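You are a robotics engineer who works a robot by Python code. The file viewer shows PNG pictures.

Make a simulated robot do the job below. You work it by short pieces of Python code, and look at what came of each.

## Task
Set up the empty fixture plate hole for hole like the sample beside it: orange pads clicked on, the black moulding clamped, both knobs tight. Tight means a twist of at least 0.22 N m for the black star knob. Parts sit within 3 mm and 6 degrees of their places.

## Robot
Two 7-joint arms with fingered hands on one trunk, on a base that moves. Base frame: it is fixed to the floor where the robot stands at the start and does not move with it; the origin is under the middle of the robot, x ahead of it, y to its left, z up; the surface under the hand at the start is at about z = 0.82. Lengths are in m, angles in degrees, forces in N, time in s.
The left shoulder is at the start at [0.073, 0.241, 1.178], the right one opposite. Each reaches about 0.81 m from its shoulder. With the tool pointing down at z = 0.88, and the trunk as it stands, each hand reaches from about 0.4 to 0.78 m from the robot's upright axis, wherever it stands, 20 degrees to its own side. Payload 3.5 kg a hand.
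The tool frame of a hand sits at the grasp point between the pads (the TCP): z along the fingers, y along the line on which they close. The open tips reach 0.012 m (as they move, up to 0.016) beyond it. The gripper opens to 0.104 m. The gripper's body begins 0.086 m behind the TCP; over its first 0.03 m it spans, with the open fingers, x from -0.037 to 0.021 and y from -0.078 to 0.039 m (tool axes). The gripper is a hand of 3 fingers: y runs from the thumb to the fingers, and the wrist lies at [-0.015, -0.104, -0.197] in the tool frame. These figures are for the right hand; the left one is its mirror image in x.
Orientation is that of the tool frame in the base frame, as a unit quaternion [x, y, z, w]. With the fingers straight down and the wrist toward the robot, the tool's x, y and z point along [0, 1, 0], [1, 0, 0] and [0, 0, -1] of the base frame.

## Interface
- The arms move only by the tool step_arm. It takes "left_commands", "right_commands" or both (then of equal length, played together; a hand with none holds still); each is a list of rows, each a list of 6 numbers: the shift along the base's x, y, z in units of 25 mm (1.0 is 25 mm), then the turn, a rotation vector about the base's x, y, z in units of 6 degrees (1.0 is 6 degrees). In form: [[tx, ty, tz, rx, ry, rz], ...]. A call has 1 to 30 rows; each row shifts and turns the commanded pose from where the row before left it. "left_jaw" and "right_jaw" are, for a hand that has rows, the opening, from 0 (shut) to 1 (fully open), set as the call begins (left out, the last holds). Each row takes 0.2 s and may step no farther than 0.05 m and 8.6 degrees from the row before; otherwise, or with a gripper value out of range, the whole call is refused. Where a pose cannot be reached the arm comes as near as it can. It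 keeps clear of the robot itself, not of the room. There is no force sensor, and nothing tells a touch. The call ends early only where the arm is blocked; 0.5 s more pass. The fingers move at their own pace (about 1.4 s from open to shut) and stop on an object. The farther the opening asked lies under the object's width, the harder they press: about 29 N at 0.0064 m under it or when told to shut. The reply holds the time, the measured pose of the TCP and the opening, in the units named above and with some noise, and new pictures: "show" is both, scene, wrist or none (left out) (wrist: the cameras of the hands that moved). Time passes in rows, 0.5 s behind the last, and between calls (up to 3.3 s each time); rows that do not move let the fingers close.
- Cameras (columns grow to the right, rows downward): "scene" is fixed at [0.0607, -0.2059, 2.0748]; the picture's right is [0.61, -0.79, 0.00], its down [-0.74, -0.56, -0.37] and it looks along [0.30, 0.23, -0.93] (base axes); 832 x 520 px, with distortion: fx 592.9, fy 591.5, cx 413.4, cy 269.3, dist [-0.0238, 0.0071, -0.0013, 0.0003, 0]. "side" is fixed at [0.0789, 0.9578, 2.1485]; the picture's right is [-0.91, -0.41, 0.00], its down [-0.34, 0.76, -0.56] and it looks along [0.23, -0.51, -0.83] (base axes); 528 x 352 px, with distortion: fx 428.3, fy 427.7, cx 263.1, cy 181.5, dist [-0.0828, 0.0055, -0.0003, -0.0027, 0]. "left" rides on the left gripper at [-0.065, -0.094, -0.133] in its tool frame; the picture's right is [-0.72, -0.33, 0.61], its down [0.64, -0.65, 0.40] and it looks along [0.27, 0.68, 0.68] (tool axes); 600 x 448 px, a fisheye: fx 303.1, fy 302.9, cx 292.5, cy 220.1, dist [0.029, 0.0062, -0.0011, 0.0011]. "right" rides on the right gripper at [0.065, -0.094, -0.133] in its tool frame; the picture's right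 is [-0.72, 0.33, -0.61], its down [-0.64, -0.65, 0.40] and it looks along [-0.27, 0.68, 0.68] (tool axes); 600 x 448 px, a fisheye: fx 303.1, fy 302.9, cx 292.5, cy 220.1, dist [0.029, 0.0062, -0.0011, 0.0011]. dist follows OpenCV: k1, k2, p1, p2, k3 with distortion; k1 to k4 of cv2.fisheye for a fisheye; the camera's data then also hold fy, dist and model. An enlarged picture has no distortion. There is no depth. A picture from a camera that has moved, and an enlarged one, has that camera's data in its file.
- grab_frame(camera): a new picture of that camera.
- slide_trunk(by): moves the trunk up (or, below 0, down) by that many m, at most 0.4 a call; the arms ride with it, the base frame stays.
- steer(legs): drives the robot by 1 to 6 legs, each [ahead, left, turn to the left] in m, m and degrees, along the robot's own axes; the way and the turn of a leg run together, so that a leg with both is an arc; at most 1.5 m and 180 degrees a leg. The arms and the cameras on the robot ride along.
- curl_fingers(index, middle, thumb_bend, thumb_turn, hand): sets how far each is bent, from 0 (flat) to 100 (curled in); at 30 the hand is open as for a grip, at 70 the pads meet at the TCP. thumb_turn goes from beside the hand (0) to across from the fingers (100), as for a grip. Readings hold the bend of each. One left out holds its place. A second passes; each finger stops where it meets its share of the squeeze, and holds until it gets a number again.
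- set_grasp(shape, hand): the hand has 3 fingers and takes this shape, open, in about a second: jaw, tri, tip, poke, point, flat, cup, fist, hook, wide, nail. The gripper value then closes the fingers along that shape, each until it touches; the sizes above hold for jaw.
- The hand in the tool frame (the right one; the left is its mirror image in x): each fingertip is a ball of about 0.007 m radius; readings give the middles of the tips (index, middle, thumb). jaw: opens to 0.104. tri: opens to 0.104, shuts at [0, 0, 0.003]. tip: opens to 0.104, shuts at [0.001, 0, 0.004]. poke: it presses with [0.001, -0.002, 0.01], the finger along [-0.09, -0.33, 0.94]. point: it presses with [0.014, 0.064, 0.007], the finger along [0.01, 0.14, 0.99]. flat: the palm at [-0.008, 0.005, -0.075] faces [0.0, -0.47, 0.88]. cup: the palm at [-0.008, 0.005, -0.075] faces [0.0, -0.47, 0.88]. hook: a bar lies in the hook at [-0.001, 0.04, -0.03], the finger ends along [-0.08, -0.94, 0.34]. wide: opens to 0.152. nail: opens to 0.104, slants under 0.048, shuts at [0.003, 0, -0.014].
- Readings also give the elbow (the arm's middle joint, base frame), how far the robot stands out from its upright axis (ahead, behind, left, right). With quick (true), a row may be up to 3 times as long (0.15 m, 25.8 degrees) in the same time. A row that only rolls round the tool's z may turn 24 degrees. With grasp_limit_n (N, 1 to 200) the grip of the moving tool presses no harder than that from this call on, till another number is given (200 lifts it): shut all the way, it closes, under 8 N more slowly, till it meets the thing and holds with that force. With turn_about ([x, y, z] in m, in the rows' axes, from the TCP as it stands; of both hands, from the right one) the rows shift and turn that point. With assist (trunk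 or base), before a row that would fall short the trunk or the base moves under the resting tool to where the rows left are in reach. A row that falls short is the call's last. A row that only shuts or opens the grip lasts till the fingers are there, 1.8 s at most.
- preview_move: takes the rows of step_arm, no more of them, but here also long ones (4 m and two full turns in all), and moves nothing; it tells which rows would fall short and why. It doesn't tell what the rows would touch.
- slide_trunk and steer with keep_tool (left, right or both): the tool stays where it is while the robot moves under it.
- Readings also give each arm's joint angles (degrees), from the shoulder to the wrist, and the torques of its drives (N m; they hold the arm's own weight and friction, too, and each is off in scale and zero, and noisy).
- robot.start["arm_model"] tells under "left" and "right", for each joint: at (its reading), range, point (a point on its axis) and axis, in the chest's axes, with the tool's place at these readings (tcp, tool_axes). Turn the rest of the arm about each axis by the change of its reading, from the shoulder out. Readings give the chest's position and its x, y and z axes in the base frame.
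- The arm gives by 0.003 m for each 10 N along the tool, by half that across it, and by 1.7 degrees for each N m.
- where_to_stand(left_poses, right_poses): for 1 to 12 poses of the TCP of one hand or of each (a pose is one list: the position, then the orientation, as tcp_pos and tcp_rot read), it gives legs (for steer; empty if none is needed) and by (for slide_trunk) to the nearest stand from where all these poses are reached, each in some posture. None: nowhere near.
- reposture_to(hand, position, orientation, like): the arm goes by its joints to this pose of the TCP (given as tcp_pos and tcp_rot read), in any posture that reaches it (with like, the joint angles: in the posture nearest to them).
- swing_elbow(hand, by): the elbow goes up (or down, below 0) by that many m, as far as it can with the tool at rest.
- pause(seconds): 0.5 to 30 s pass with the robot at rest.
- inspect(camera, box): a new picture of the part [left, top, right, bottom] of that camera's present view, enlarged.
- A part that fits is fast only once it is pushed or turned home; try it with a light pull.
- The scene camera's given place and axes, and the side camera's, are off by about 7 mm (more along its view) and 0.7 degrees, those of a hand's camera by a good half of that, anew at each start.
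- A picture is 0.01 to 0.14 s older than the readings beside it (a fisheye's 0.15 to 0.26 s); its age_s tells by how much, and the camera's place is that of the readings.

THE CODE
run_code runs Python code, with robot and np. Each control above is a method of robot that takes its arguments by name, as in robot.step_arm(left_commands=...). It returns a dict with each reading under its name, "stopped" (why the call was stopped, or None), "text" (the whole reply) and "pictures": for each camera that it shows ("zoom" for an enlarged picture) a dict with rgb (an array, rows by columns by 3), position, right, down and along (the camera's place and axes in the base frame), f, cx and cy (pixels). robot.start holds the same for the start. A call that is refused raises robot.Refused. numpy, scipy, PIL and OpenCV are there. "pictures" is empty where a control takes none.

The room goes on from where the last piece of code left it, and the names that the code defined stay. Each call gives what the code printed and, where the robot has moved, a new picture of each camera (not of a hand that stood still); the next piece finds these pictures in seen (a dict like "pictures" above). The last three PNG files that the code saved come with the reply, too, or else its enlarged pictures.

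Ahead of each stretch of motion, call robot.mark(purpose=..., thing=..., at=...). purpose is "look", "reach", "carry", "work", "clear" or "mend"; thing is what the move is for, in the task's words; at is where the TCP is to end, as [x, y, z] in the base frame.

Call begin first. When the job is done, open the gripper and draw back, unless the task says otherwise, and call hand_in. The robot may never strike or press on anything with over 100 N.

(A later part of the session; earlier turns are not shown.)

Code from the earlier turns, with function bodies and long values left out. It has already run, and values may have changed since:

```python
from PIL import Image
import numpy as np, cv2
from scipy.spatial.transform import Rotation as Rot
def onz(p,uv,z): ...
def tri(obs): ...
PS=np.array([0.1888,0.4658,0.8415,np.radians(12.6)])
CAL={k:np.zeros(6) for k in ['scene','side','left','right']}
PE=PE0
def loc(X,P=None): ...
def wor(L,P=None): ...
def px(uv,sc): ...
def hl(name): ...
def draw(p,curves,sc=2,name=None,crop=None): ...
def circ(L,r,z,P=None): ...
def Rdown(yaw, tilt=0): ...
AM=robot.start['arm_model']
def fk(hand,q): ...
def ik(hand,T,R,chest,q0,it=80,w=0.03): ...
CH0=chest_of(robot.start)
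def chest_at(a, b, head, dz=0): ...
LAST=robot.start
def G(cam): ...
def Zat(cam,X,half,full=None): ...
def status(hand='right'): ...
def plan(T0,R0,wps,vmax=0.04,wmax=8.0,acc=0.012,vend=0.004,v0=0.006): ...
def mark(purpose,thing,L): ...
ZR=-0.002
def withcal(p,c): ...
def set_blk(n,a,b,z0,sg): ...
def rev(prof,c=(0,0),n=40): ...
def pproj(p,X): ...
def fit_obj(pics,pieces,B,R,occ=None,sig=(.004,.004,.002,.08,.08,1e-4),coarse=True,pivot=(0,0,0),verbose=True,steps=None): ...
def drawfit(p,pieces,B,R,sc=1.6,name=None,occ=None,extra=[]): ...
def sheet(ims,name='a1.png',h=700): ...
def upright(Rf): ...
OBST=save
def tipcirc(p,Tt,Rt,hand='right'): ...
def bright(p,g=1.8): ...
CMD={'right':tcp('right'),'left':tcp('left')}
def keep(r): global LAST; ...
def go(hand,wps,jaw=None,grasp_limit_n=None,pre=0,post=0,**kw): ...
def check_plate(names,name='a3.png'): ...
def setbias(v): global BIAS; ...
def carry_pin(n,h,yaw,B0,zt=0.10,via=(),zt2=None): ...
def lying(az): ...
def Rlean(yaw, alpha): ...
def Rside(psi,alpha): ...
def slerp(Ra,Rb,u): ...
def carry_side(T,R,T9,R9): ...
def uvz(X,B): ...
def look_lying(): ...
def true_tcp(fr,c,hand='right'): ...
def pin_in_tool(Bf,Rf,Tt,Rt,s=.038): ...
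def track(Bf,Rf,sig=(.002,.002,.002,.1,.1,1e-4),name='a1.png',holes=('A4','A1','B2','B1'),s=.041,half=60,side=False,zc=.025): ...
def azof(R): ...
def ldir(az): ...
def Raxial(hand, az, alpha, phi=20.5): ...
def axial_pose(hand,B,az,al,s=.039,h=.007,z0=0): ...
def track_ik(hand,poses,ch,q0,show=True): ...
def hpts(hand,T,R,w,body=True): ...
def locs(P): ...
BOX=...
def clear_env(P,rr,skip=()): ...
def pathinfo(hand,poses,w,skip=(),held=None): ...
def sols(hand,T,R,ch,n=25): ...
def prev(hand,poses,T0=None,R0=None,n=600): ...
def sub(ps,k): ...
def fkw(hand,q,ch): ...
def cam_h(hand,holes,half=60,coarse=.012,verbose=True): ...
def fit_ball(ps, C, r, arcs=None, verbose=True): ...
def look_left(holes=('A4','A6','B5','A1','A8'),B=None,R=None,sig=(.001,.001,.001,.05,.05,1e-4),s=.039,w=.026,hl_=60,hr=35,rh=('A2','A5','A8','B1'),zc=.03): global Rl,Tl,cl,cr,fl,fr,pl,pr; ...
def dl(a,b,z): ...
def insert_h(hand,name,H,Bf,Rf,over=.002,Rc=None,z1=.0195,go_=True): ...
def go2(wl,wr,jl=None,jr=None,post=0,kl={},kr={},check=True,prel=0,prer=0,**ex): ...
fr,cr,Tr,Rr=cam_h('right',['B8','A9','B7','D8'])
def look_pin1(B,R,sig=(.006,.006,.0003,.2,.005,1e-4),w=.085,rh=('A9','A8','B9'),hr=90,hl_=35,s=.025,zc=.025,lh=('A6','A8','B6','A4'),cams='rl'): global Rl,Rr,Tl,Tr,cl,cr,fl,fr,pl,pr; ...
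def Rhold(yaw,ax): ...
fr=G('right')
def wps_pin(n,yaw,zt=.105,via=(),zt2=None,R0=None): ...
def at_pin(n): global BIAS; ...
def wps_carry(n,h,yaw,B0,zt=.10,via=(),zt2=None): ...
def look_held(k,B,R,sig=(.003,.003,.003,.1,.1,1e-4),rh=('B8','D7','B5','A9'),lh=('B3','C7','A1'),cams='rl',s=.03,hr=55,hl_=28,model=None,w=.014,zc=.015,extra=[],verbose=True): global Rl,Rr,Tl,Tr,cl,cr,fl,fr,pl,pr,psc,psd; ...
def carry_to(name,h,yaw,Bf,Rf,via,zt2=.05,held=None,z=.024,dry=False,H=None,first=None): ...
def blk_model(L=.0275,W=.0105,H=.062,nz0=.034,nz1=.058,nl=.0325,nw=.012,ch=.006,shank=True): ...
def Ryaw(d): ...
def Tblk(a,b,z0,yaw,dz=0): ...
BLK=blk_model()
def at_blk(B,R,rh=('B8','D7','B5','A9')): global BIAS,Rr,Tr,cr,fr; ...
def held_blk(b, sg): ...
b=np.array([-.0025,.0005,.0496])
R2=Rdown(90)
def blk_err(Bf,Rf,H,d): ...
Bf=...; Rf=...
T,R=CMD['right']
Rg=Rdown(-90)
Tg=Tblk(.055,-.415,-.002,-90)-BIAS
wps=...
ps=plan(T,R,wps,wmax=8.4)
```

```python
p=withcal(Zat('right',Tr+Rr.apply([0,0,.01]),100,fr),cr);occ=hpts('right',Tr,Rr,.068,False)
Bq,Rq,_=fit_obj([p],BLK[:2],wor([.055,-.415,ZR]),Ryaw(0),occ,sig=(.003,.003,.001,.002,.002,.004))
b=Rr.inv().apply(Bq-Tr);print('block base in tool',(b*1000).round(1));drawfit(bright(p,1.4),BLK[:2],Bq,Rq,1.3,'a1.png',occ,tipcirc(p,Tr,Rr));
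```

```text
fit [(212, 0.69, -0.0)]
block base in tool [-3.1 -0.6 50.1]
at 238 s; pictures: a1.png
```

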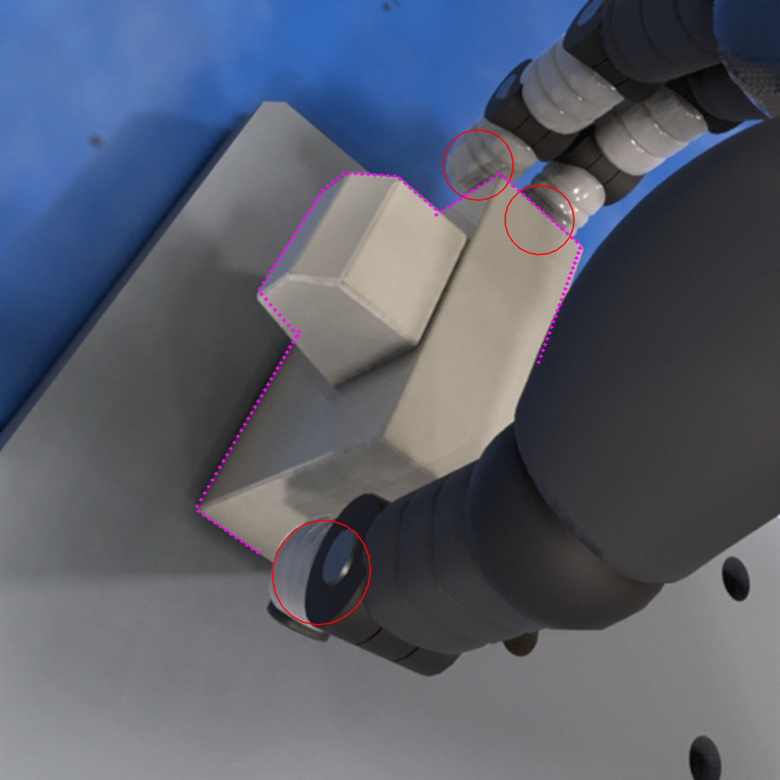

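```python
keep(robot.curl_fingers(index=54.5,middle=54.5,thumb_bend=60,hand='right'));status('right')
fs=G('scene');fd=G('side');ITEMS=dict(pad1=(.275,-.004),pad2=(.524,-.104),pad3=(.439,-.623),mould=(.471,.122),bar1=(.424,-.199),bar2=(.289,-.362),knob1=(.171,.189),knob2=(.521,-.255))
PZ={};ims=[]
for n,(a,b_) in ITEMS.items():
    X=wor([a,b_,-.012]);PZ[n]=[withcal(Zat('scene',X,70,fs),CAL['scene']),withcal(Zat('side',X,44,fd),CAL['side'])]
def crop(p,X,h,sc,curves=[]):
    im=draw(p,curves,sc);u=(pproj(p,X)*sc).astype(int);im=cv2.copyMakeBorder(im,h,h,h,h,cv2.BORDER_CONSTANT);return im[u[1]:u[1]+2*h,u[0]:u[0]+2*h]
rows=[np.hstack([crop(PZ[n][k],wor([*ITEMS[n],-.012]),180,3 if k==0 else 4) for n in ('pad1','pad2','pad3','knob1','knob2')]) for k in (0,1)]
Image.fromarray(np.vstack(rows)).save('a1.png')
rows=[np.hstack([crop(PZ[n][k],wor([*ITEMS[n],-.012]),300,1.35 if k==0 else 1.7) for n in ('mould','bar1','bar2')]) for k in (0,1)]
Image.fromarray(np.vstack(rows)).save('a2.png')
```

```text
right loc [  55.8 -413.9   48.6] yaw -89.8 lean [-0.01 -0.11] w 0.0514 bend [49.0, 49.0, 58.0, 99.0] 
   q [68.6, 29.7, -46.2, 60.5, 16.6, -107.5, 98.8] tau [14.21, 3.21, 1.97, 2.01, -0.9, -0.19, -0.08] 
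   tips [[6.7, 34.3, 3.9], [-11.5, 34.3, 4.6], [1.4, -32.4, 4.7]] t 239.0
at 239 s; pictures: scene, right, side, a1.png, a2.png
```

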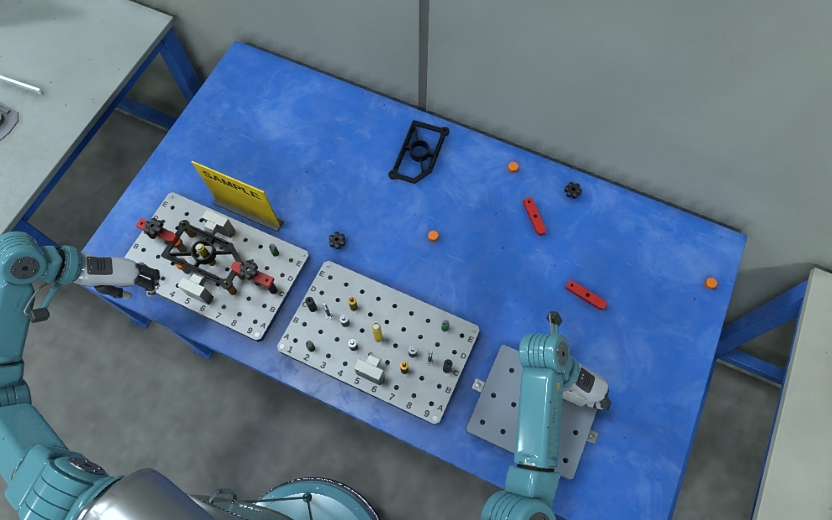

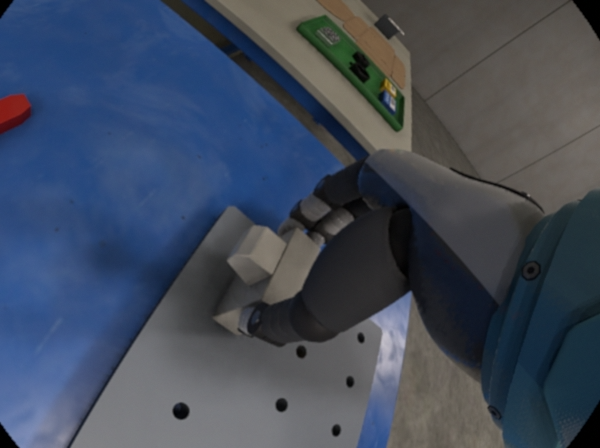

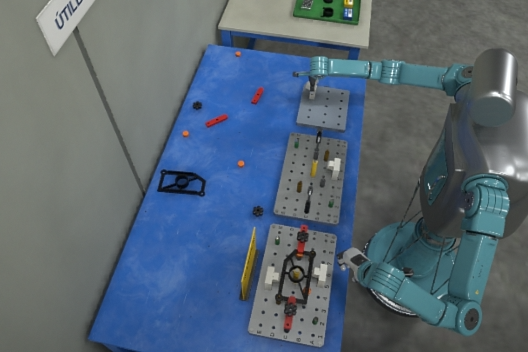

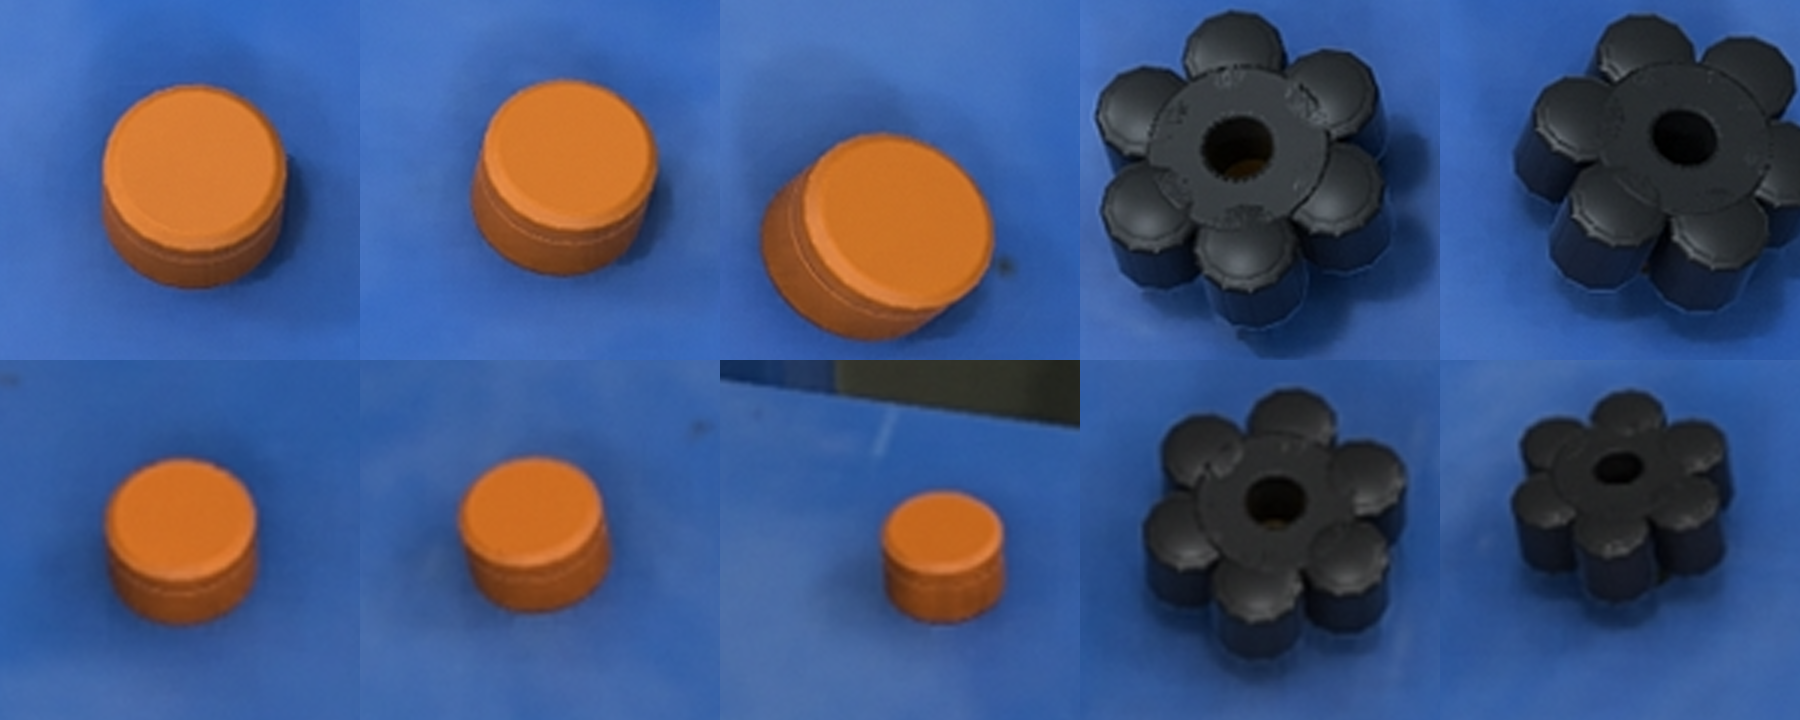

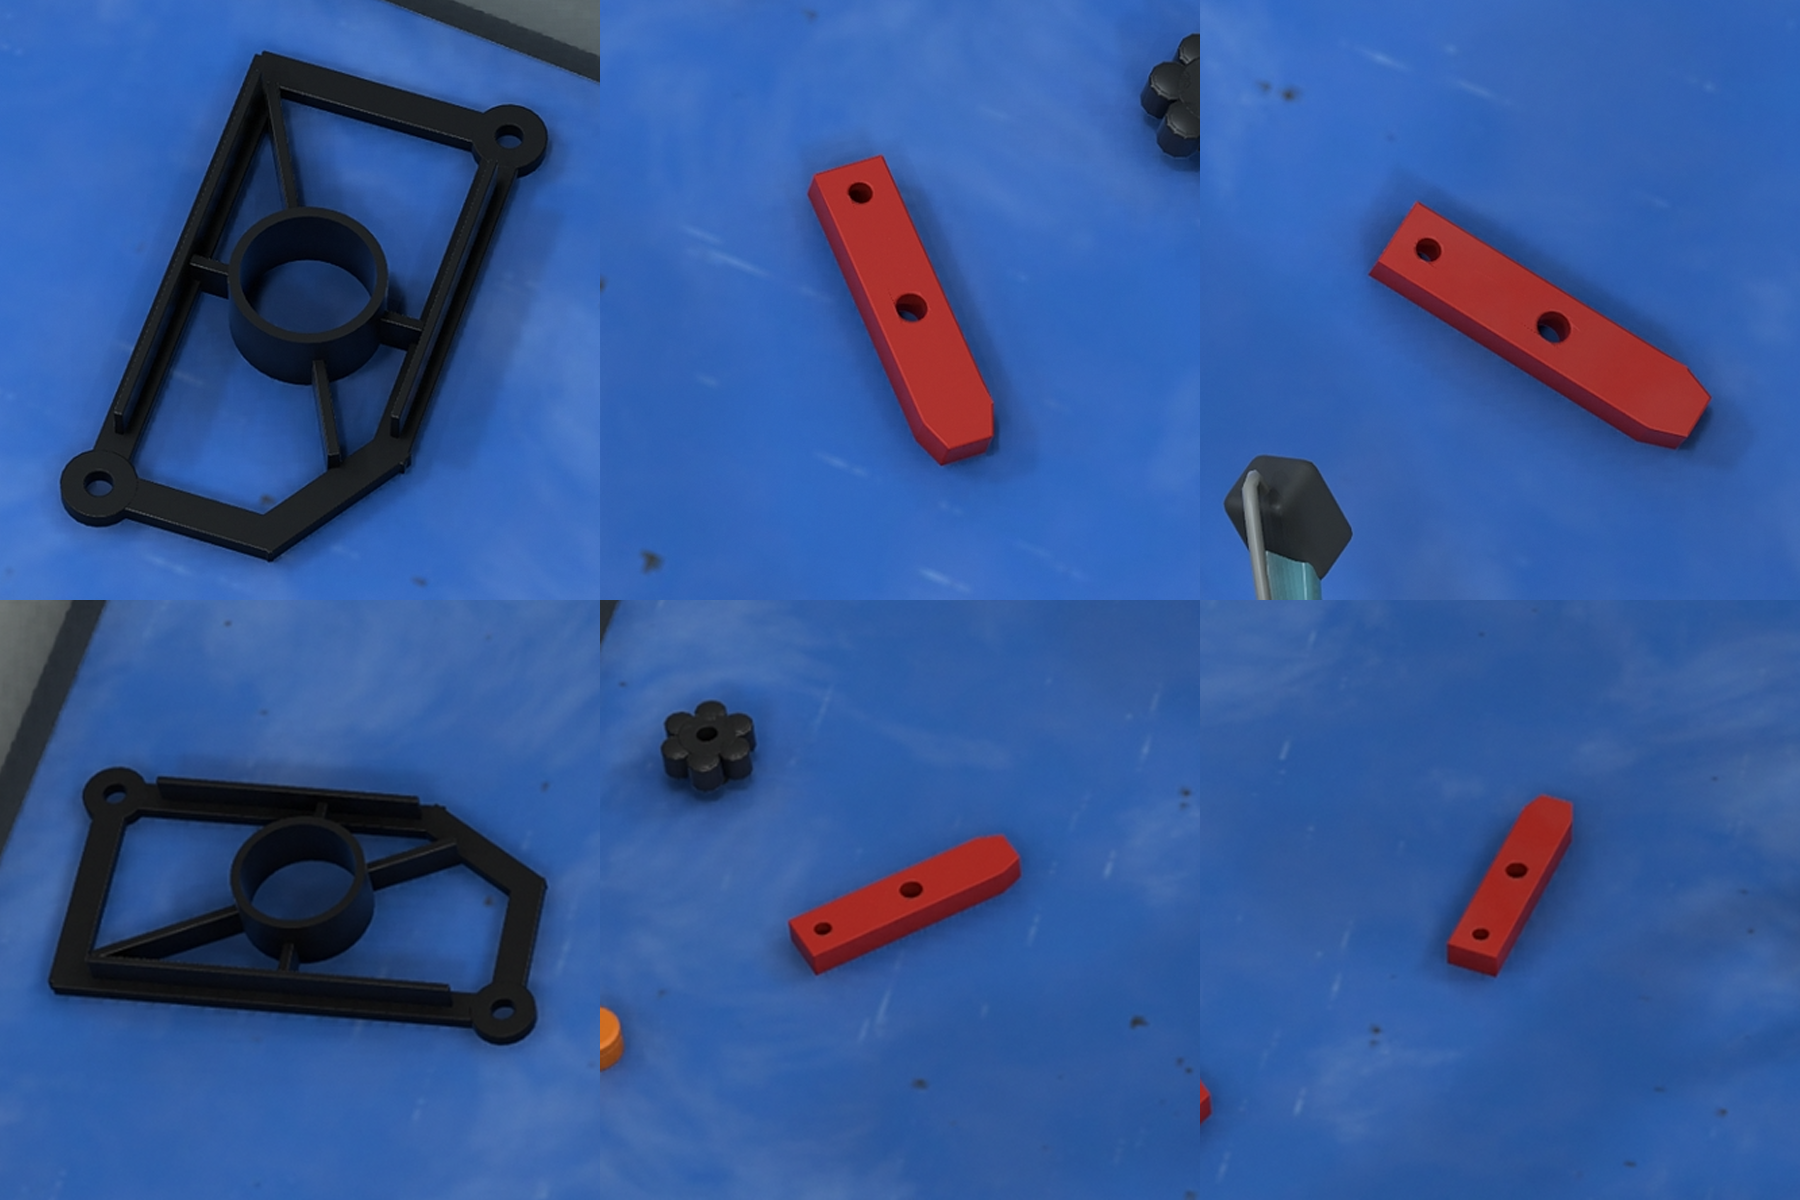

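```python
def cpt(n,k,xy,h,sc):
    p=PZ[n][k];u=(pproj(p,wor([*ITEMS[n],-.012]))*sc).astype(int);return (p,px(np.array(xy)-h+u,sc))
def t2(n,a,b,h=300,s0=1.35,s1=1.7,nm=''):
    X,res=tri([cpt(n,0,a,h,s0),cpt(n,1,b,h,s1)]);print(n,nm,(loc(X)*1000).round(1),'res %.1f'%(res[0]*1000));return X
PAD=[rev([(.0105,0),(.0105,.0118),(.0093,.013)])];POS={}
for n in ('pad1','pad2','pad3'):
    B,R,_=fit_obj(PZ[n],PAD,wor([*ITEMS[n],-.02]),Rot.identity(),None,sig=(.005,.005,.004,1e-4,1e-4,1e-4));POS[n]=(B,R);print(n,(loc(B)*1000).round(1))
kc1=t2('knob1',(1237-1080,147),(1277-1080,501-360),180,3,4,'top');kc2=t2('knob2',(1685-1440,137),(1619-1440,467-360),180,3,4,'top')
t2('knob1',(1235-1080,52),(1202-1080,447-360),180,3,4,'lobe')
m1=t2('mould',(509,137),(114,794-600),nm='lug far');m2=t2('mould',(98,483),(503,1010-600),nm='lug near');m3=t2('mould',(308,274),(298,873-600),nm='ring top');m4=t2('mould',(263,52),(50,984-600),nm='corner')
b1r=t2('bar1',(860-600,192),(823-600,929-600),nm='rear');b1m=t2('bar1',(911-600,307),(911-600,889-600),nm='mid');t2('bar1',(883-600,156),(789-600,921-600),nm='c1');t2('bar1',(813-600,175),(815-600,957-600),nm='c2');t2('bar1',(947-600,450),(1020-600,857-600),nm='n1');t2('bar1',(992-600,435),(1004-600,835-600),nm='n2')
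b2r=t2('bar2',(1428-1200,249),(1480-1200,934-600),nm='rear');b2m=t2('bar2',(1554-1200,326),(1516-1200,870-600),nm='mid')
for nm,a,b_ in (('lugs',m1,m2),('bar1',b1r,b1m),('bar2',b2r,b2m)):
    d=loc(b_)-loc(a);print(nm,np.hypot(*d[:2])*1000,np.degrees(np.arctan2(d[1],d[0])))
```

```text
fit [(56, 0.42, 0.04), (30, 0.15, -0.29)]
pad1 [276.6  -5.  -17.9]
fit [(50, 0.35, -0.22), (33, 0.22, -0.91)]
pad2 [ 527.  -105.2  -18.3]
fit [(45, 0.32, -0.18), (31, 0.26, -1.08)]
pad3 [ 429.7 -623.1  -19.8]
knob1 top [168.8 189.6   2.2] res 0.2
knob2 top [ 521.5 -259.8    2.3] res 0.4
knob1 lobe [177.7 191.3  15.8] res 1.8
mould lug far [554.4  88.2 -14.6] res 0.2
mould lug near [386.7 151.4 -14. ] res 0.4
mould ring top [470.6 119.7   3.7] res 0.5
mould corner [550.9 172.1 -15.2] res 0.7
bar1 rear [ 450.  -175.3   -8. ] res 0.5
bar1 mid [ 420.6 -202.5   -7.7] res 0.3
bar1 c1 [ 464.7 -177.2   -8.7] res 0.5
bar1 c2 [ 449.4 -160.5   -8.1] res 0.7
bar1 n1 [ 381.6 -228.3   -8.1] res 0.2
bar1 n2 [ 391.1 -238.5   -7.6] res 0.5
bar2 rear [ 292.9 -337.8   -7.9] res 0.2
bar2 mid [ 285.8 -377.3   -7.9] res 0.3
lugs 179.26659084600024 159.35675783728036
bar1 40.12545535713631 -137.27306053952583
bar2 40.12932900270909 -100.23652669155312
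at 239 s; pictures: none, as the robot has not moved
```

```python
best=[]
for r_ in (.0105,.011,.0115,.012):
  for h_ in (.012,.013,.014):
    m=[rev([(r_,0),(r_,h_-.0013),(r_-.0013,h_)])];s=0
    for n in ('pad1','pad2'):
        B,R,info=fit_obj(PZ[n],m,wor([*loc(POS[n][0])[:2],-.02]),Rot.identity(),None,sig=(.002,.002,.0003,1e-4,1e-4,1e-4),verbose=False,coarse=False);s+=sum(i[1] for i in info)
    best.append((round(s,2),r_,h_,info))
for x in sorted(best,key=lambda x:-x[0])[:4]:print(x)
_,PR_,PH,_=max(best,key=lambda x:x[0]);PAD=[rev([(PR_,0),(PR_,PH-.0013),(PR_-.0013,PH)])]
for n in ('pad1','pad2','pad3'):
    B,R,_=fit_obj(PZ[n],PAD,wor([*loc(POS[n][0])[:2],-.02]),Rot.identity(),None,sig=(.003,.003,.0005,1e-4,1e-4,1e-4));POS[n]=(B,R);print(n,(loc(B)*1000).round(1))
for n,c,pts in (('knob1',kc1,[(1235,52),(1332,92),(1343,193),(1252,252),(1150,210),(1143,107)]),('knob2',kc2,[(1645,55),(1745,78),(1790,165),(1717,232),(1617,205),(1578,117)])):
    x0=1080 if n=='knob1' else 1440
    for xy in pts:
        p,uv=cpt(n,0,(xy[0]-x0,xy[1]),180,3);d=loc(np.ravel(onz(p,uv,c[2])))-loc(c);print(n,'%.1f %.0f'%(np.hypot(*d[:2])*1000,np.degrees(np.arctan2(d[1],d[0]))%360),end=' | ')
    print()
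def crop2(p,X,h,sc,m,B,R):
    im=drawfit(p,m,B,R,sc);u=(pproj(p,X)*sc).astype(int);im=cv2.copyMakeBorder(im,h,h,h,h,cv2.BORDER_CONSTANT);return im[u[1]:u[1]+2*h,u[0]:u[0]+2*h]
Image.fromarray(np.vstack([np.hstack([crop2(PZ[n][k],POS[n][0]+[0,0,.006],160,3+k,PAD,*POS[n]) for n in ('pad1','pad2','pad3')]) for k in (0,1)])).save('a1.png')
# the sample's clamp from the left hand camera
fl,cl,Tl,Rl=cam_h('left',('B3','C7','A1'),half=50,coarse=.016)
p1=withcal(Zat('left',wor([0,-.12,.06],PS),45,fl),cl);p2=withcal(Zat('left',wor([0,.12,.06],PS),70,fl),cl);sheet([bright(p1,1.6)['rgb'],bright(p2,1.6)['rgb']],'a2.png',h=800)
```

```text
(3.09, 0.012, 0.013, [(67, 0.96, 0.05), (41, 0.49, 0.02)])
(2.51, 0.012, 0.012, [(66, 0.67, -0.09), (40, 0.53, -0.1)])
(2.37, 0.012, 0.014, [(68, 0.66, 0.16), (42, 0.48, 0.27)])
(2.28, 0.0115, 0.014, [(66, 0.52, -0.24), (40, 0.55, -0.18)])
fit [(69, 0.94, 0.04), (43, 0.7, 0.02)]
pad1 [275.8  -5.4 -19.8]
fit [(67, 0.96, 0.04), (41, 0.49, 0.02)]
pad2 [ 526.6 -106.4  -19.4]
fit [(76, 0.95, 0.04), (35, 0.4, -0.04)]
pad3 [ 431.3 -622.6  -19.9]
knob1 13.8 28 | knob1 14.5 328 | knob1 15.5 271 | knob1 15.0 215 | knob1 13.8 154 | knob1 13.7 89 | 
knob2 13.5 41 | knob2 13.2 340 | knob2 14.5 279 | knob2 14.4 217 | knob2 14.0 160 | knob2 14.2 101 | 
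left holes 40 rms mm 0.024 dcal [-0.92  0.12  1.32] [-0.2   0.2   0.02]
at 239 s; pictures: a1.png, a2.png
```

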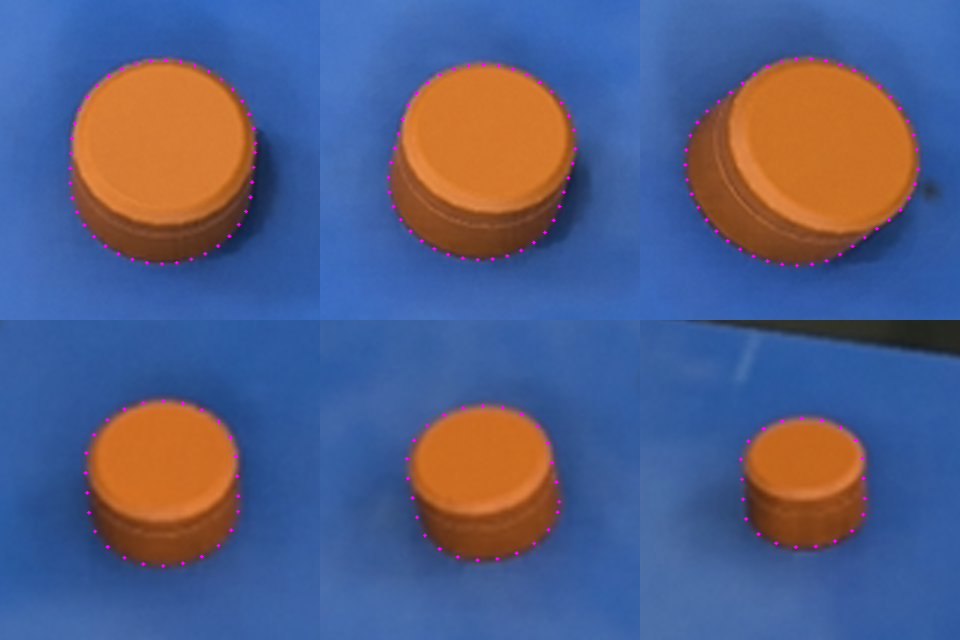

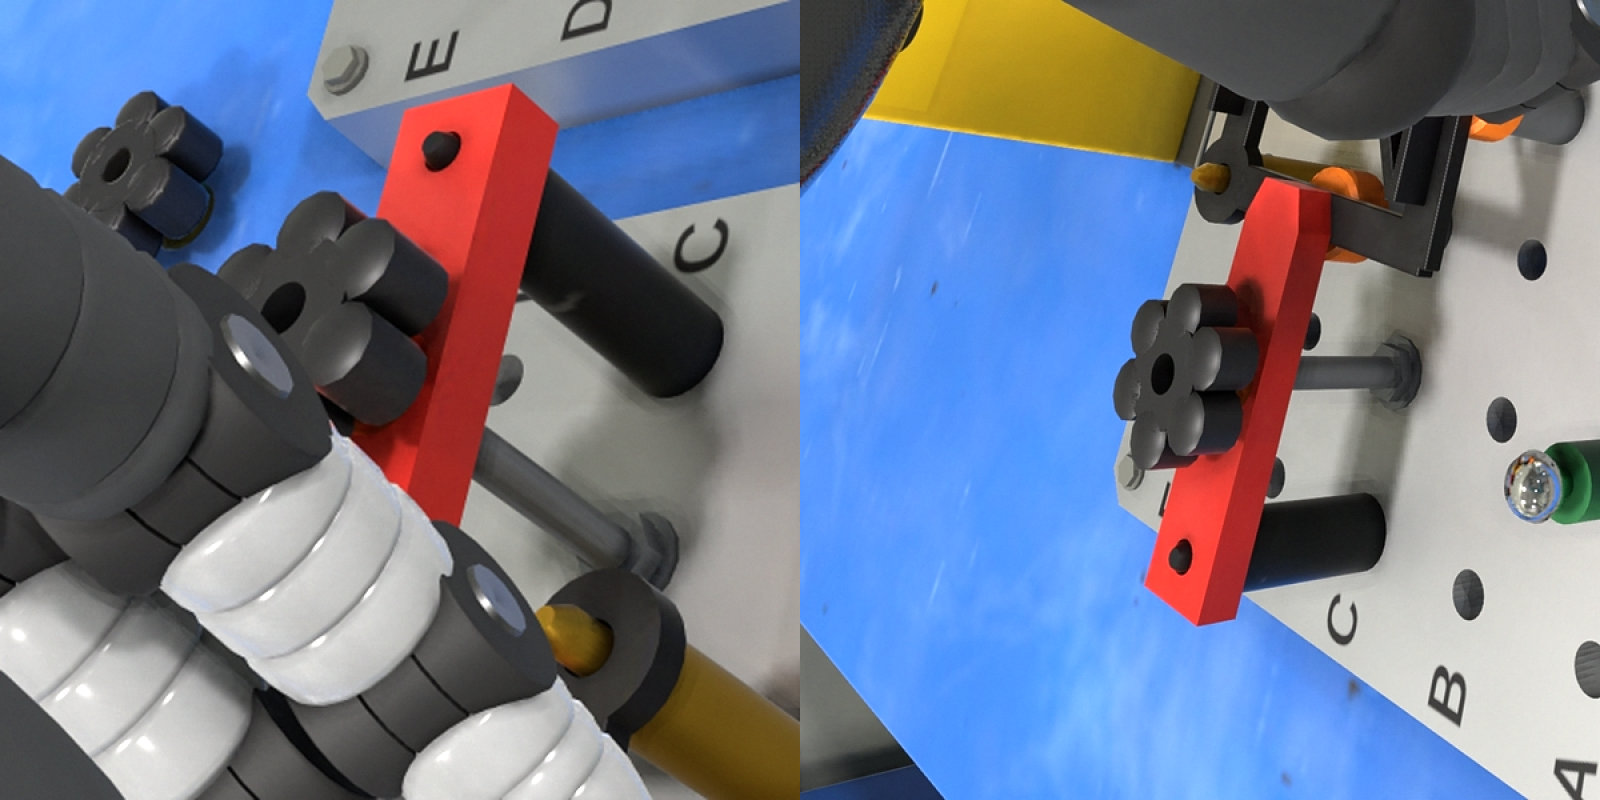

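```python
def P7(L,yaw,tilt=0): return [float(v) for v in np.r_[wor(L),Rdown(yaw,tilt).as_quat()]]
ps=[P7([.276,-.005,-.01],40),P7([.527,-.106,-.01],30),P7([.431,-.623,-.01],-20),P7([.47,.12,0],20),P7([.42,-.2,-.01],133),P7([.286,-.377,-.01],-10),P7([.521,-.26,0],20),P7([0,-.08,.045],25),P7([0,0,.07],100),P7([0,-.13,.065],0),P7([0,.13,.065],0),P7([0,-.12,.085],90)]
r=robot.where_to_stand(right_poses=ps);print({k:v for k,v in r.items() if k!='pictures'})
r=robot.where_to_stand(right_poses=ps[:7]);print(r['text'])
r=robot.where_to_stand(right_poses=[ps[1]]);print(r['text'])
print(robot.start['chest position'],robot.start['chest axes'],robot.start['trunk travel left (down, up)'],LAST['stands out'])
```

```text
{'stopped': None, 'text': 'legs: None\nby: None', 'legs': None, 'by': None}
legs: None
by: None
legs: [[0.3, -0.15, 0.0], [0.0, 0.0, 60.0]]
by: 0.1
[0.0518, -0.0001, 1.1813] [[0.989, 0.0, -0.1482], [0.0, 1.0, 0.0], [0.1482, 0.0, 0.989]] [-0.275, 0.479] [0.688, 0.24, 0.591, 0.48]
at 239 s; pictures: scene, side
```

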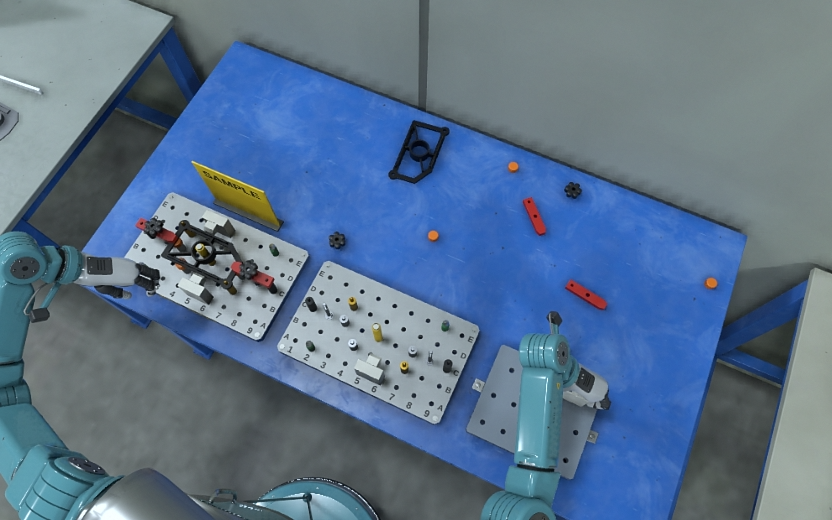

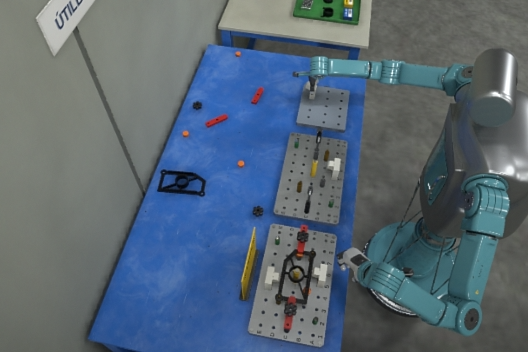

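```python
import inspect as _ins
print(status('right')); print(status('left'))
print(OBST.keys()); print(BOX if 'BOX' in globals() else None)
print(BIAS)
```

```text
right loc [  55.8 -413.9   48.6] yaw -89.8 lean [-0.01 -0.11] w 0.0514 bend [49.0, 49.0, 58.0, 99.0] 
   q [68.6, 29.7, -46.2, 60.5, 16.6, -107.5, 98.8] tau [14.21, 3.21, 1.97, 2.01, -0.9, -0.19, -0.08] 
   tips [[6.7, 34.3, 3.9], [-11.5, 34.3, 4.6], [1.4, -32.4, 4.7]] t 239.0
None
left loc [-151.9  430.7  171.1] yaw -50.3 lean [-0.33 -0.08] w 0.0265 bend [59.0, 59.0, 60.0, 100.0] 
   q [13.9, 61.6, 26.8, 107.8, 93.3, -98.4, -35.1] tau [6.41, 10.82, 4.91, 0.96, 0.38, 0.5, 0.03] 
   tips [[-6.2, 20.6, 4.2], [11.0, 22.5, 3.5], [-0.3, -21.9, 3.0]] t 239.0
None
dict_keys(['blk2', 'studC2', 'studC8', 'grey2', 'green1', 'grey1', 'yellow', 'gold1', 'grey3', 'black2', 'black1', 'gold2', 'green2', 'blkA'])
{'table': (-0.1695, 0.6, -0.72, 0.72, -0.046, -0.02), 'plate': (-0.1152, 0.1152, -0.19, 0.19, -0.02, 0), 'rack': (-0.1, 0.1, -0.475, -0.245, -0.02, -0.002), 'brk': (-0.012, 0.012, -0.245, -0.225, -0.02, -0.008), 'splate': (-0.115, 0.115, 0.215, 0.61, -0.02, 0), 'sparts': (-0.095, 0.095, 0.235, 0.59, 0, 0.09)}
[-0.0006  0.0016 -0.0009]
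at 239 s; pictures: none, as the robot has not moved
```

```python
ps=G('scene');pd=G('side')
Image.fromarray(cv2.resize(ps['rgb'],None,fx=1.6,fy=1.6,interpolation=cv2.INTER_CUBIC)).save('a1.png')
Image.fromarray(cv2.resize(pd['rgb'],None,fx=2.4,fy=2.4,interpolation=cv2.INTER_CUBIC)).save('a2.png')
print({k:v for k,v in LAST.items() if k not in('pictures','text')})
print(AM['right']['range'],AM['left']['range'])
print(PE,CH0)
```

```text
{'stopped': None, 'clock': 239.0, 'left_tcp_pos': [0.0279, 0.4432, 1.0113], 'left_tcp_rot': [0.898, 0.44, -0.003, 0.0], 'left_gripper_width': 0.0265, 'left_shape': 'jaw', 'left_bend': [59.0, 59.0, 60.0, 100.0], 'left_fingertips': [[-0.0062, 0.0206, 0.0042], [0.011, 0.0225, 0.0035], [-0.0003, -0.0219, 0.003]], 'left_joint angles': [13.9, 61.6, 26.8, 107.8, 93.3, -98.4, -35.1], 'left_joint torques': [6.41, 10.82, 4.91, 0.96, 0.38, 0.5, 0.03], 'left_elbow': [-0.2659, 0.4611, 1.0502], 'right_tcp_pos': [0.4131, -0.3366, 0.8888], 'right_tcp_rot': [0.994, 0.11, 0.0, 0.001], 'right_gripper_width': 0.0514, 'right_shape': 'fingers', 'right_bend': [49.0, 49.0, 58.0, 99.0], 'right_fingertips': [[0.0067, 0.0343, 0.0039], [-0.0115, 0.0343, 0.0046], [0.0014, -0.0324, 0.0047]], 'right_joint angles': [68.6, 29.7, -46.2, 60.5, 16.6, -107.5, 98.8], 'right_joint torques': [14.21, 3.21, 1.97, 2.01, -0.9, -0.19, -0.08], 'right_elbow': [0.1263, -0.3575, 1.0627], 'trunk travel left (down, up)': [-0.276, 0.478], 'robot x, y, heading': [-0.2644, -0.0654, 12.6], 'stands out': [0.688, 0.24, 0.591, 0.48], 'chest position': [-0.2146, -0.0511, 1.1814], 'chest axes': [[0.9659, 0.2125, -0.1476], [-0.2149, 0.9766, -0.0003], [0.1441, 0.032, 0.989]]}
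[[-66.0, 170.0], [-23.0, 147.0], [-147.0, 147.0], [2.0, 144.0], [-164.0, 164.0], [-115.0, 115.0], [-172.0, 172.0]] [[-66.0, 170.0], [-23.0, 147.0], [-147.0, 147.0], [2.0, 144.0], [-164.0, 164.0], [-115.0, 115.0], [-172.0, 172.0]]
[0.2692 0.0555 0.8402 0.2176] (array([ 0.0518, -0.0001,  1.1813]), array([[ 0.989 ,  0.    ,  0.1482],
       [ 0.    ,  1.    ,  0.    ],
       [-0.1482,  0.    ,  0.989 ]]))
at 239 s; pictures: a1.png, a2.png
```

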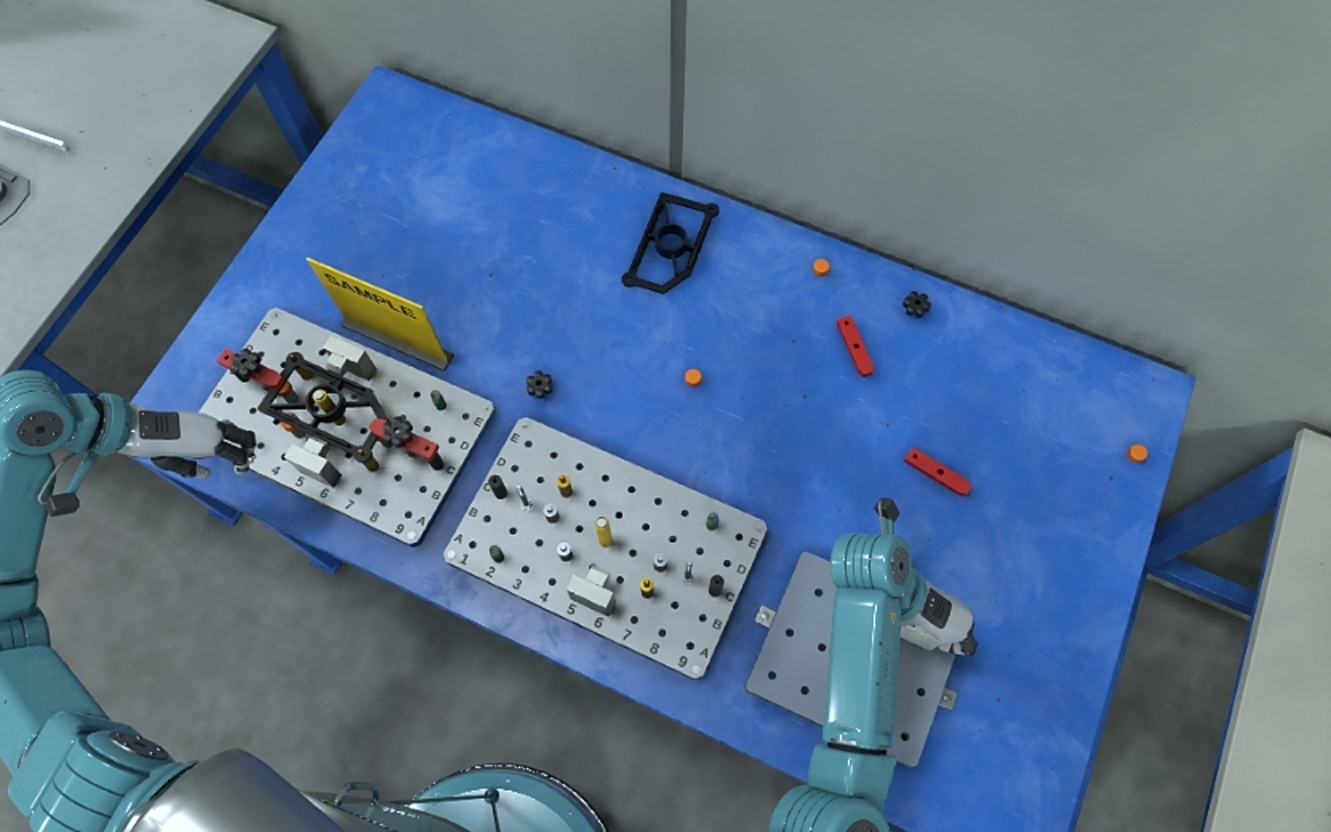

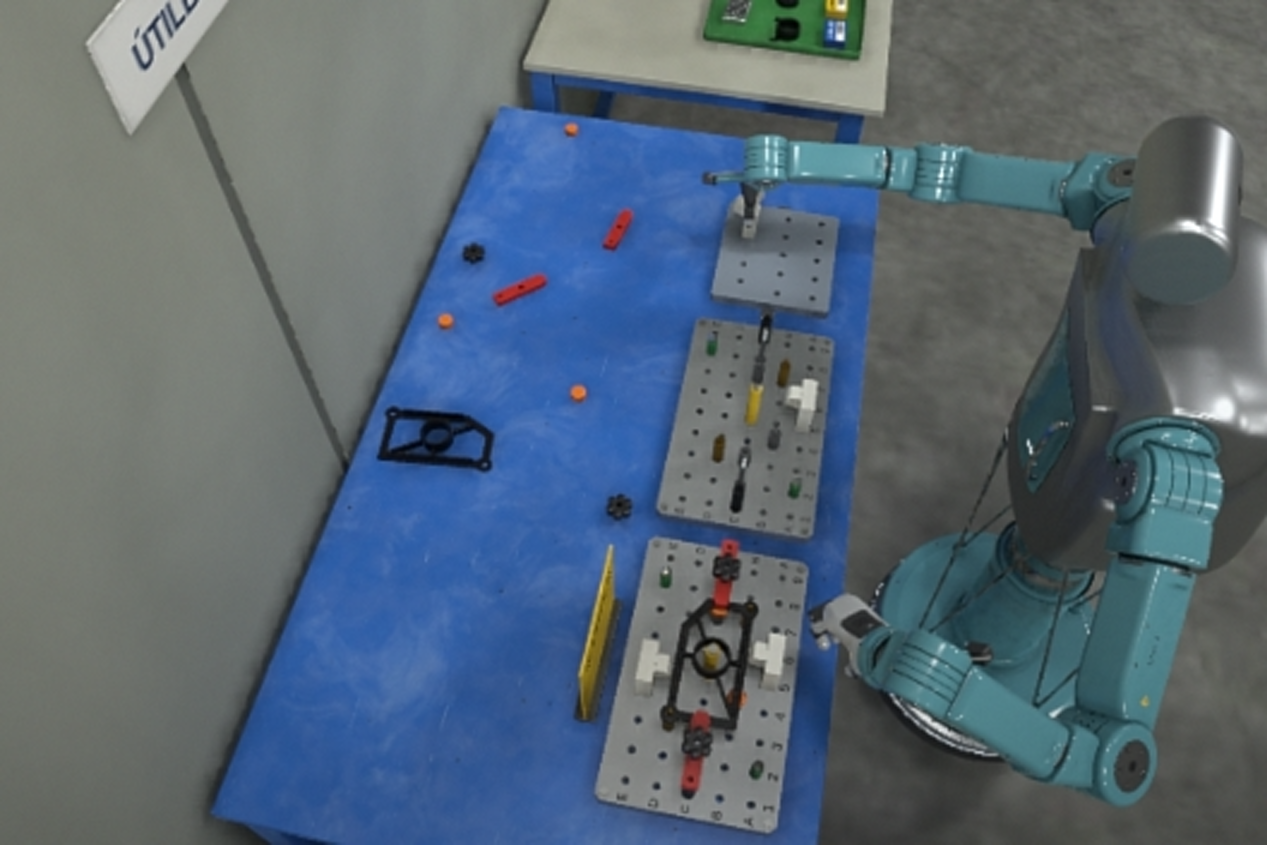

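```python
import time
def stand_of(r):
    if r.get('legs') is None: return None
    x,y,h=LAST['robot x, y, heading']
    for ah,le,tu in r['legs']:
        t=np.radians(h+tu/2);k=np.sinc(np.radians(tu)/2/np.pi)
        x+=k*(np.cos(t)*ah-np.sin(t)*le);y+=k*(np.sin(t)*ah+np.cos(t)*le);h+=tu
    L=loc(np.array([x,y,0]));return (round(L[0]*1000),round(L[1]*1000),round(h-np.degrees(PE[3])),r.get('by'))
t=time.time()
r=robot.where_to_stand(right_poses=[P7([.2758,-.0054,-.009],0)]);print({k:v for k,v in r.items() if k!='pictures'});print(stand_of(r),time.time()-t)
for yaw in(-60,-30,0,30,60):
    for tilt in(0,15):
        r=robot.where_to_stand(right_poses=[P7([.5266,-.1064,-.011],yaw,tilt)]);print('pad2',yaw,tilt,stand_of(r))
print(time.time()-t)
```

```text
{'stopped': None, 'text': 'legs: [[0.225, 0.15, 0.0]]\nby: 0.0', 'legs': [[0.225, 0.15, 0.0]], 'by': 0.0}
(-322, 148, 0, 0.0) 0.27971959114074707
pad2 -60 0 (-247, -152, 90, 0.1)
pad2 -60 15 (-322, 73, 60, 0.0)
pad2 -30 0 (-322, -2, 60, 0.0)
pad2 -30 15 (-322, -2, 60, 0.0)
pad2 0 0 (-322, -77, 60, 0.0)
pad2 0 15 (-322, -77, 60, 0.0)
pad2 30 0 (-247, -152, 60, 0.1)
pad2 30 15 (-322, -152, 60, 0.0)
pad2 60 0 None
pad2 60 15 (-246, -302, 90, 0.1)
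3.871309518814087
at 239 s; pictures: scene, side
```

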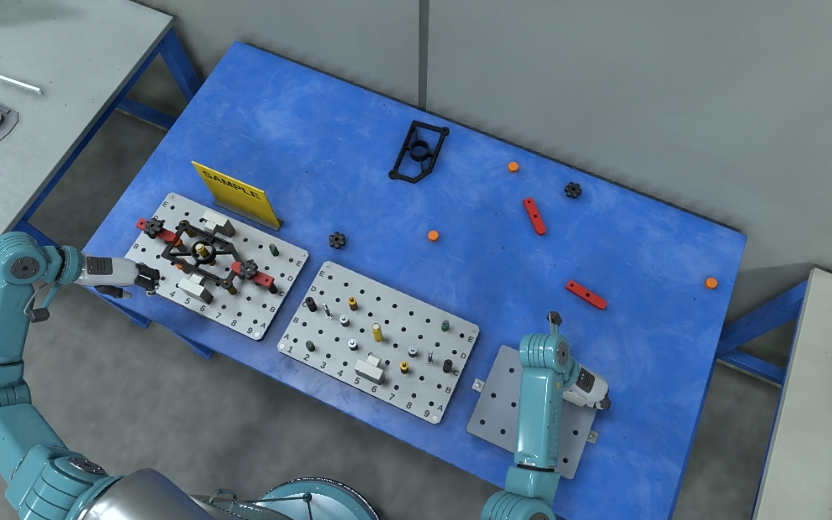

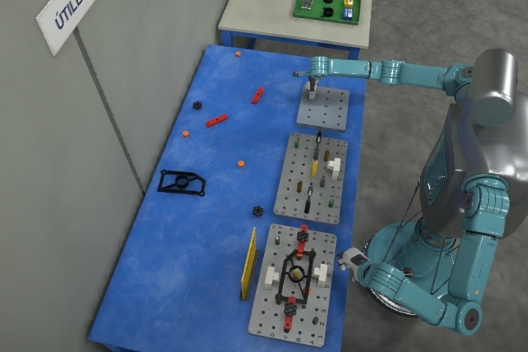

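```python
def best(hand,L,yaw,ch,n=10,tilt=0):
    s=sols(hand,wor(np.array(L)/1000),Rdown(yaw,tilt),ch,n)
    s=[o for o in s if loc(o[2][3])[2]>.14]
    return s
def feas(hand,L,yaws,ch,n=8):
    out=[]
    for y in yaws:
        s=best(hand,L,y,ch,n);out.append('%d:%s'%(y,int(s[0][1]) if s else '-'))
    return ' '.join(out)
t=time.time()
ch=chest_at(-.322,-.341,60)
print('shoulder',loc(ik('right',wor([.08,.02,.05]),Rdown(90).as_matrix(),ch,np.zeros(7))[3][1])*1000)
T_={'blk2':((80,20,48),[90]),'pad3':((431,-622,-8),[-60,-30,0,30]),'pad2':((527,-106,-8),[0,30,60]),'pad1':((276,-5,-8),[0,30,60,90]),
'C7':((0,-80,44),[0,30,45,60,90,135]),'C3':((0,80,44),[0,45,90,135]),'B4':((-40,40,44),[0,45,75,90,135]),
'bar1':((420,-202,-8),[-47,133]),'bar2':((286,-377,-8),[-10,170]),'C9':((0,-140,62),[0,180]),'C1':((0,140,62),[0,180]),
'knob1':((169,190,-2),[30,60,90]),'knob2':((521,-260,-2),[-20,10,40]),'C8':((0,-120,90),[-60,-30,0,30,60,90,120,150,180]),'C2':((0,120,90),[-30,0,30,60,90,120,150,180])}
for k,(L,ys) in T_.items(): print(k,feas('right',L,ys,ch))
print(time.time()-t)
```

```text
shoulder [ -81.2127 -402.3101  338.1435]
blk2 90:32
pad3 -60:42 -30:36 0:28 30:42
pad2 0:- 30:- 60:-
pad1 0:17 30:41 60:57 90:67
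C7 0:19 30:8 45:- 60:- 90:- 135:19
C3 0:21 45:34 90:35 135:27
B4 0:14 45:31 75:- 90:27 135:42
bar1 -47:29 133:-
bar2 -10:15 170:32
C9 0:5 180:24
C1 0:15 180:-
knob1 30:27 60:38 90:29
knob2 -20:51 10:56 40:45
C8 -60:18 -30:19 0:8 30:- 60:- 90:- 120:- 150:15 180:27
C2 -30:5 0:- 30:31 60:38 90:42 120:51 150:43 180:27
10.060557842254639
at 239 s; pictures: none, as the robot has not moved
```

```python
t,Rr_,pts,axs=fk('right',np.zeros(7));print(pts.round(4));print(axs.round(3));print(t.round(4),Rr_.round(3))
t,Rr_,pts,axs=fk('right',np.array(LAST['right_joint angles']));print(pts.round(4));print(axs.round(3))
```

```text
[[ 0.02   -0.1735  0.    ]
 [ 0.02   -0.2405  0.    ]
 [ 0.02   -0.2406 -0.0905]
 [ 0.0487 -0.2405 -0.3016]
 [ 0.02   -0.2405 -0.3907]
 [ 0.02   -0.2405 -0.58  ]
 [ 0.02   -0.2405 -0.635 ]]
[[ 0. -1.  0.]
 [-1.  0.  0.]
 [ 0.  0. -1.]
 [-0. -1. -0.]
 [ 0.  0. -1.]
 [-0. -1. -0.]
 [-0. -0. -1.]]
[-0.0153 -0.2254 -0.8005] [[ 0.     0.799 -0.602]
 [ 1.     0.    -0.   ]
 [ 0.    -0.602 -0.799]]
[[ 0.02   -0.1735  0.    ]
 [ 0.02   -0.2405  0.    ]
 [ 0.0932 -0.2854 -0.0287]
 [ 0.2807 -0.3719 -0.0808]
 [ 0.3735 -0.3663 -0.0701]
 [ 0.5454 -0.3092 -0.0149]
 [ 0.5521 -0.3424 -0.0583]]
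[[ 0.    -1.     0.   ]
 [-0.365  0.    -0.931]
 [ 0.809 -0.495 -0.317]
 [-0.056 -0.601  0.797]
 [ 0.908  0.302  0.291]
 [ 0.065 -0.788  0.613]
 [ 0.122 -0.603 -0.788]]
at 239 s; pictures: none, as the robot has not moved
```

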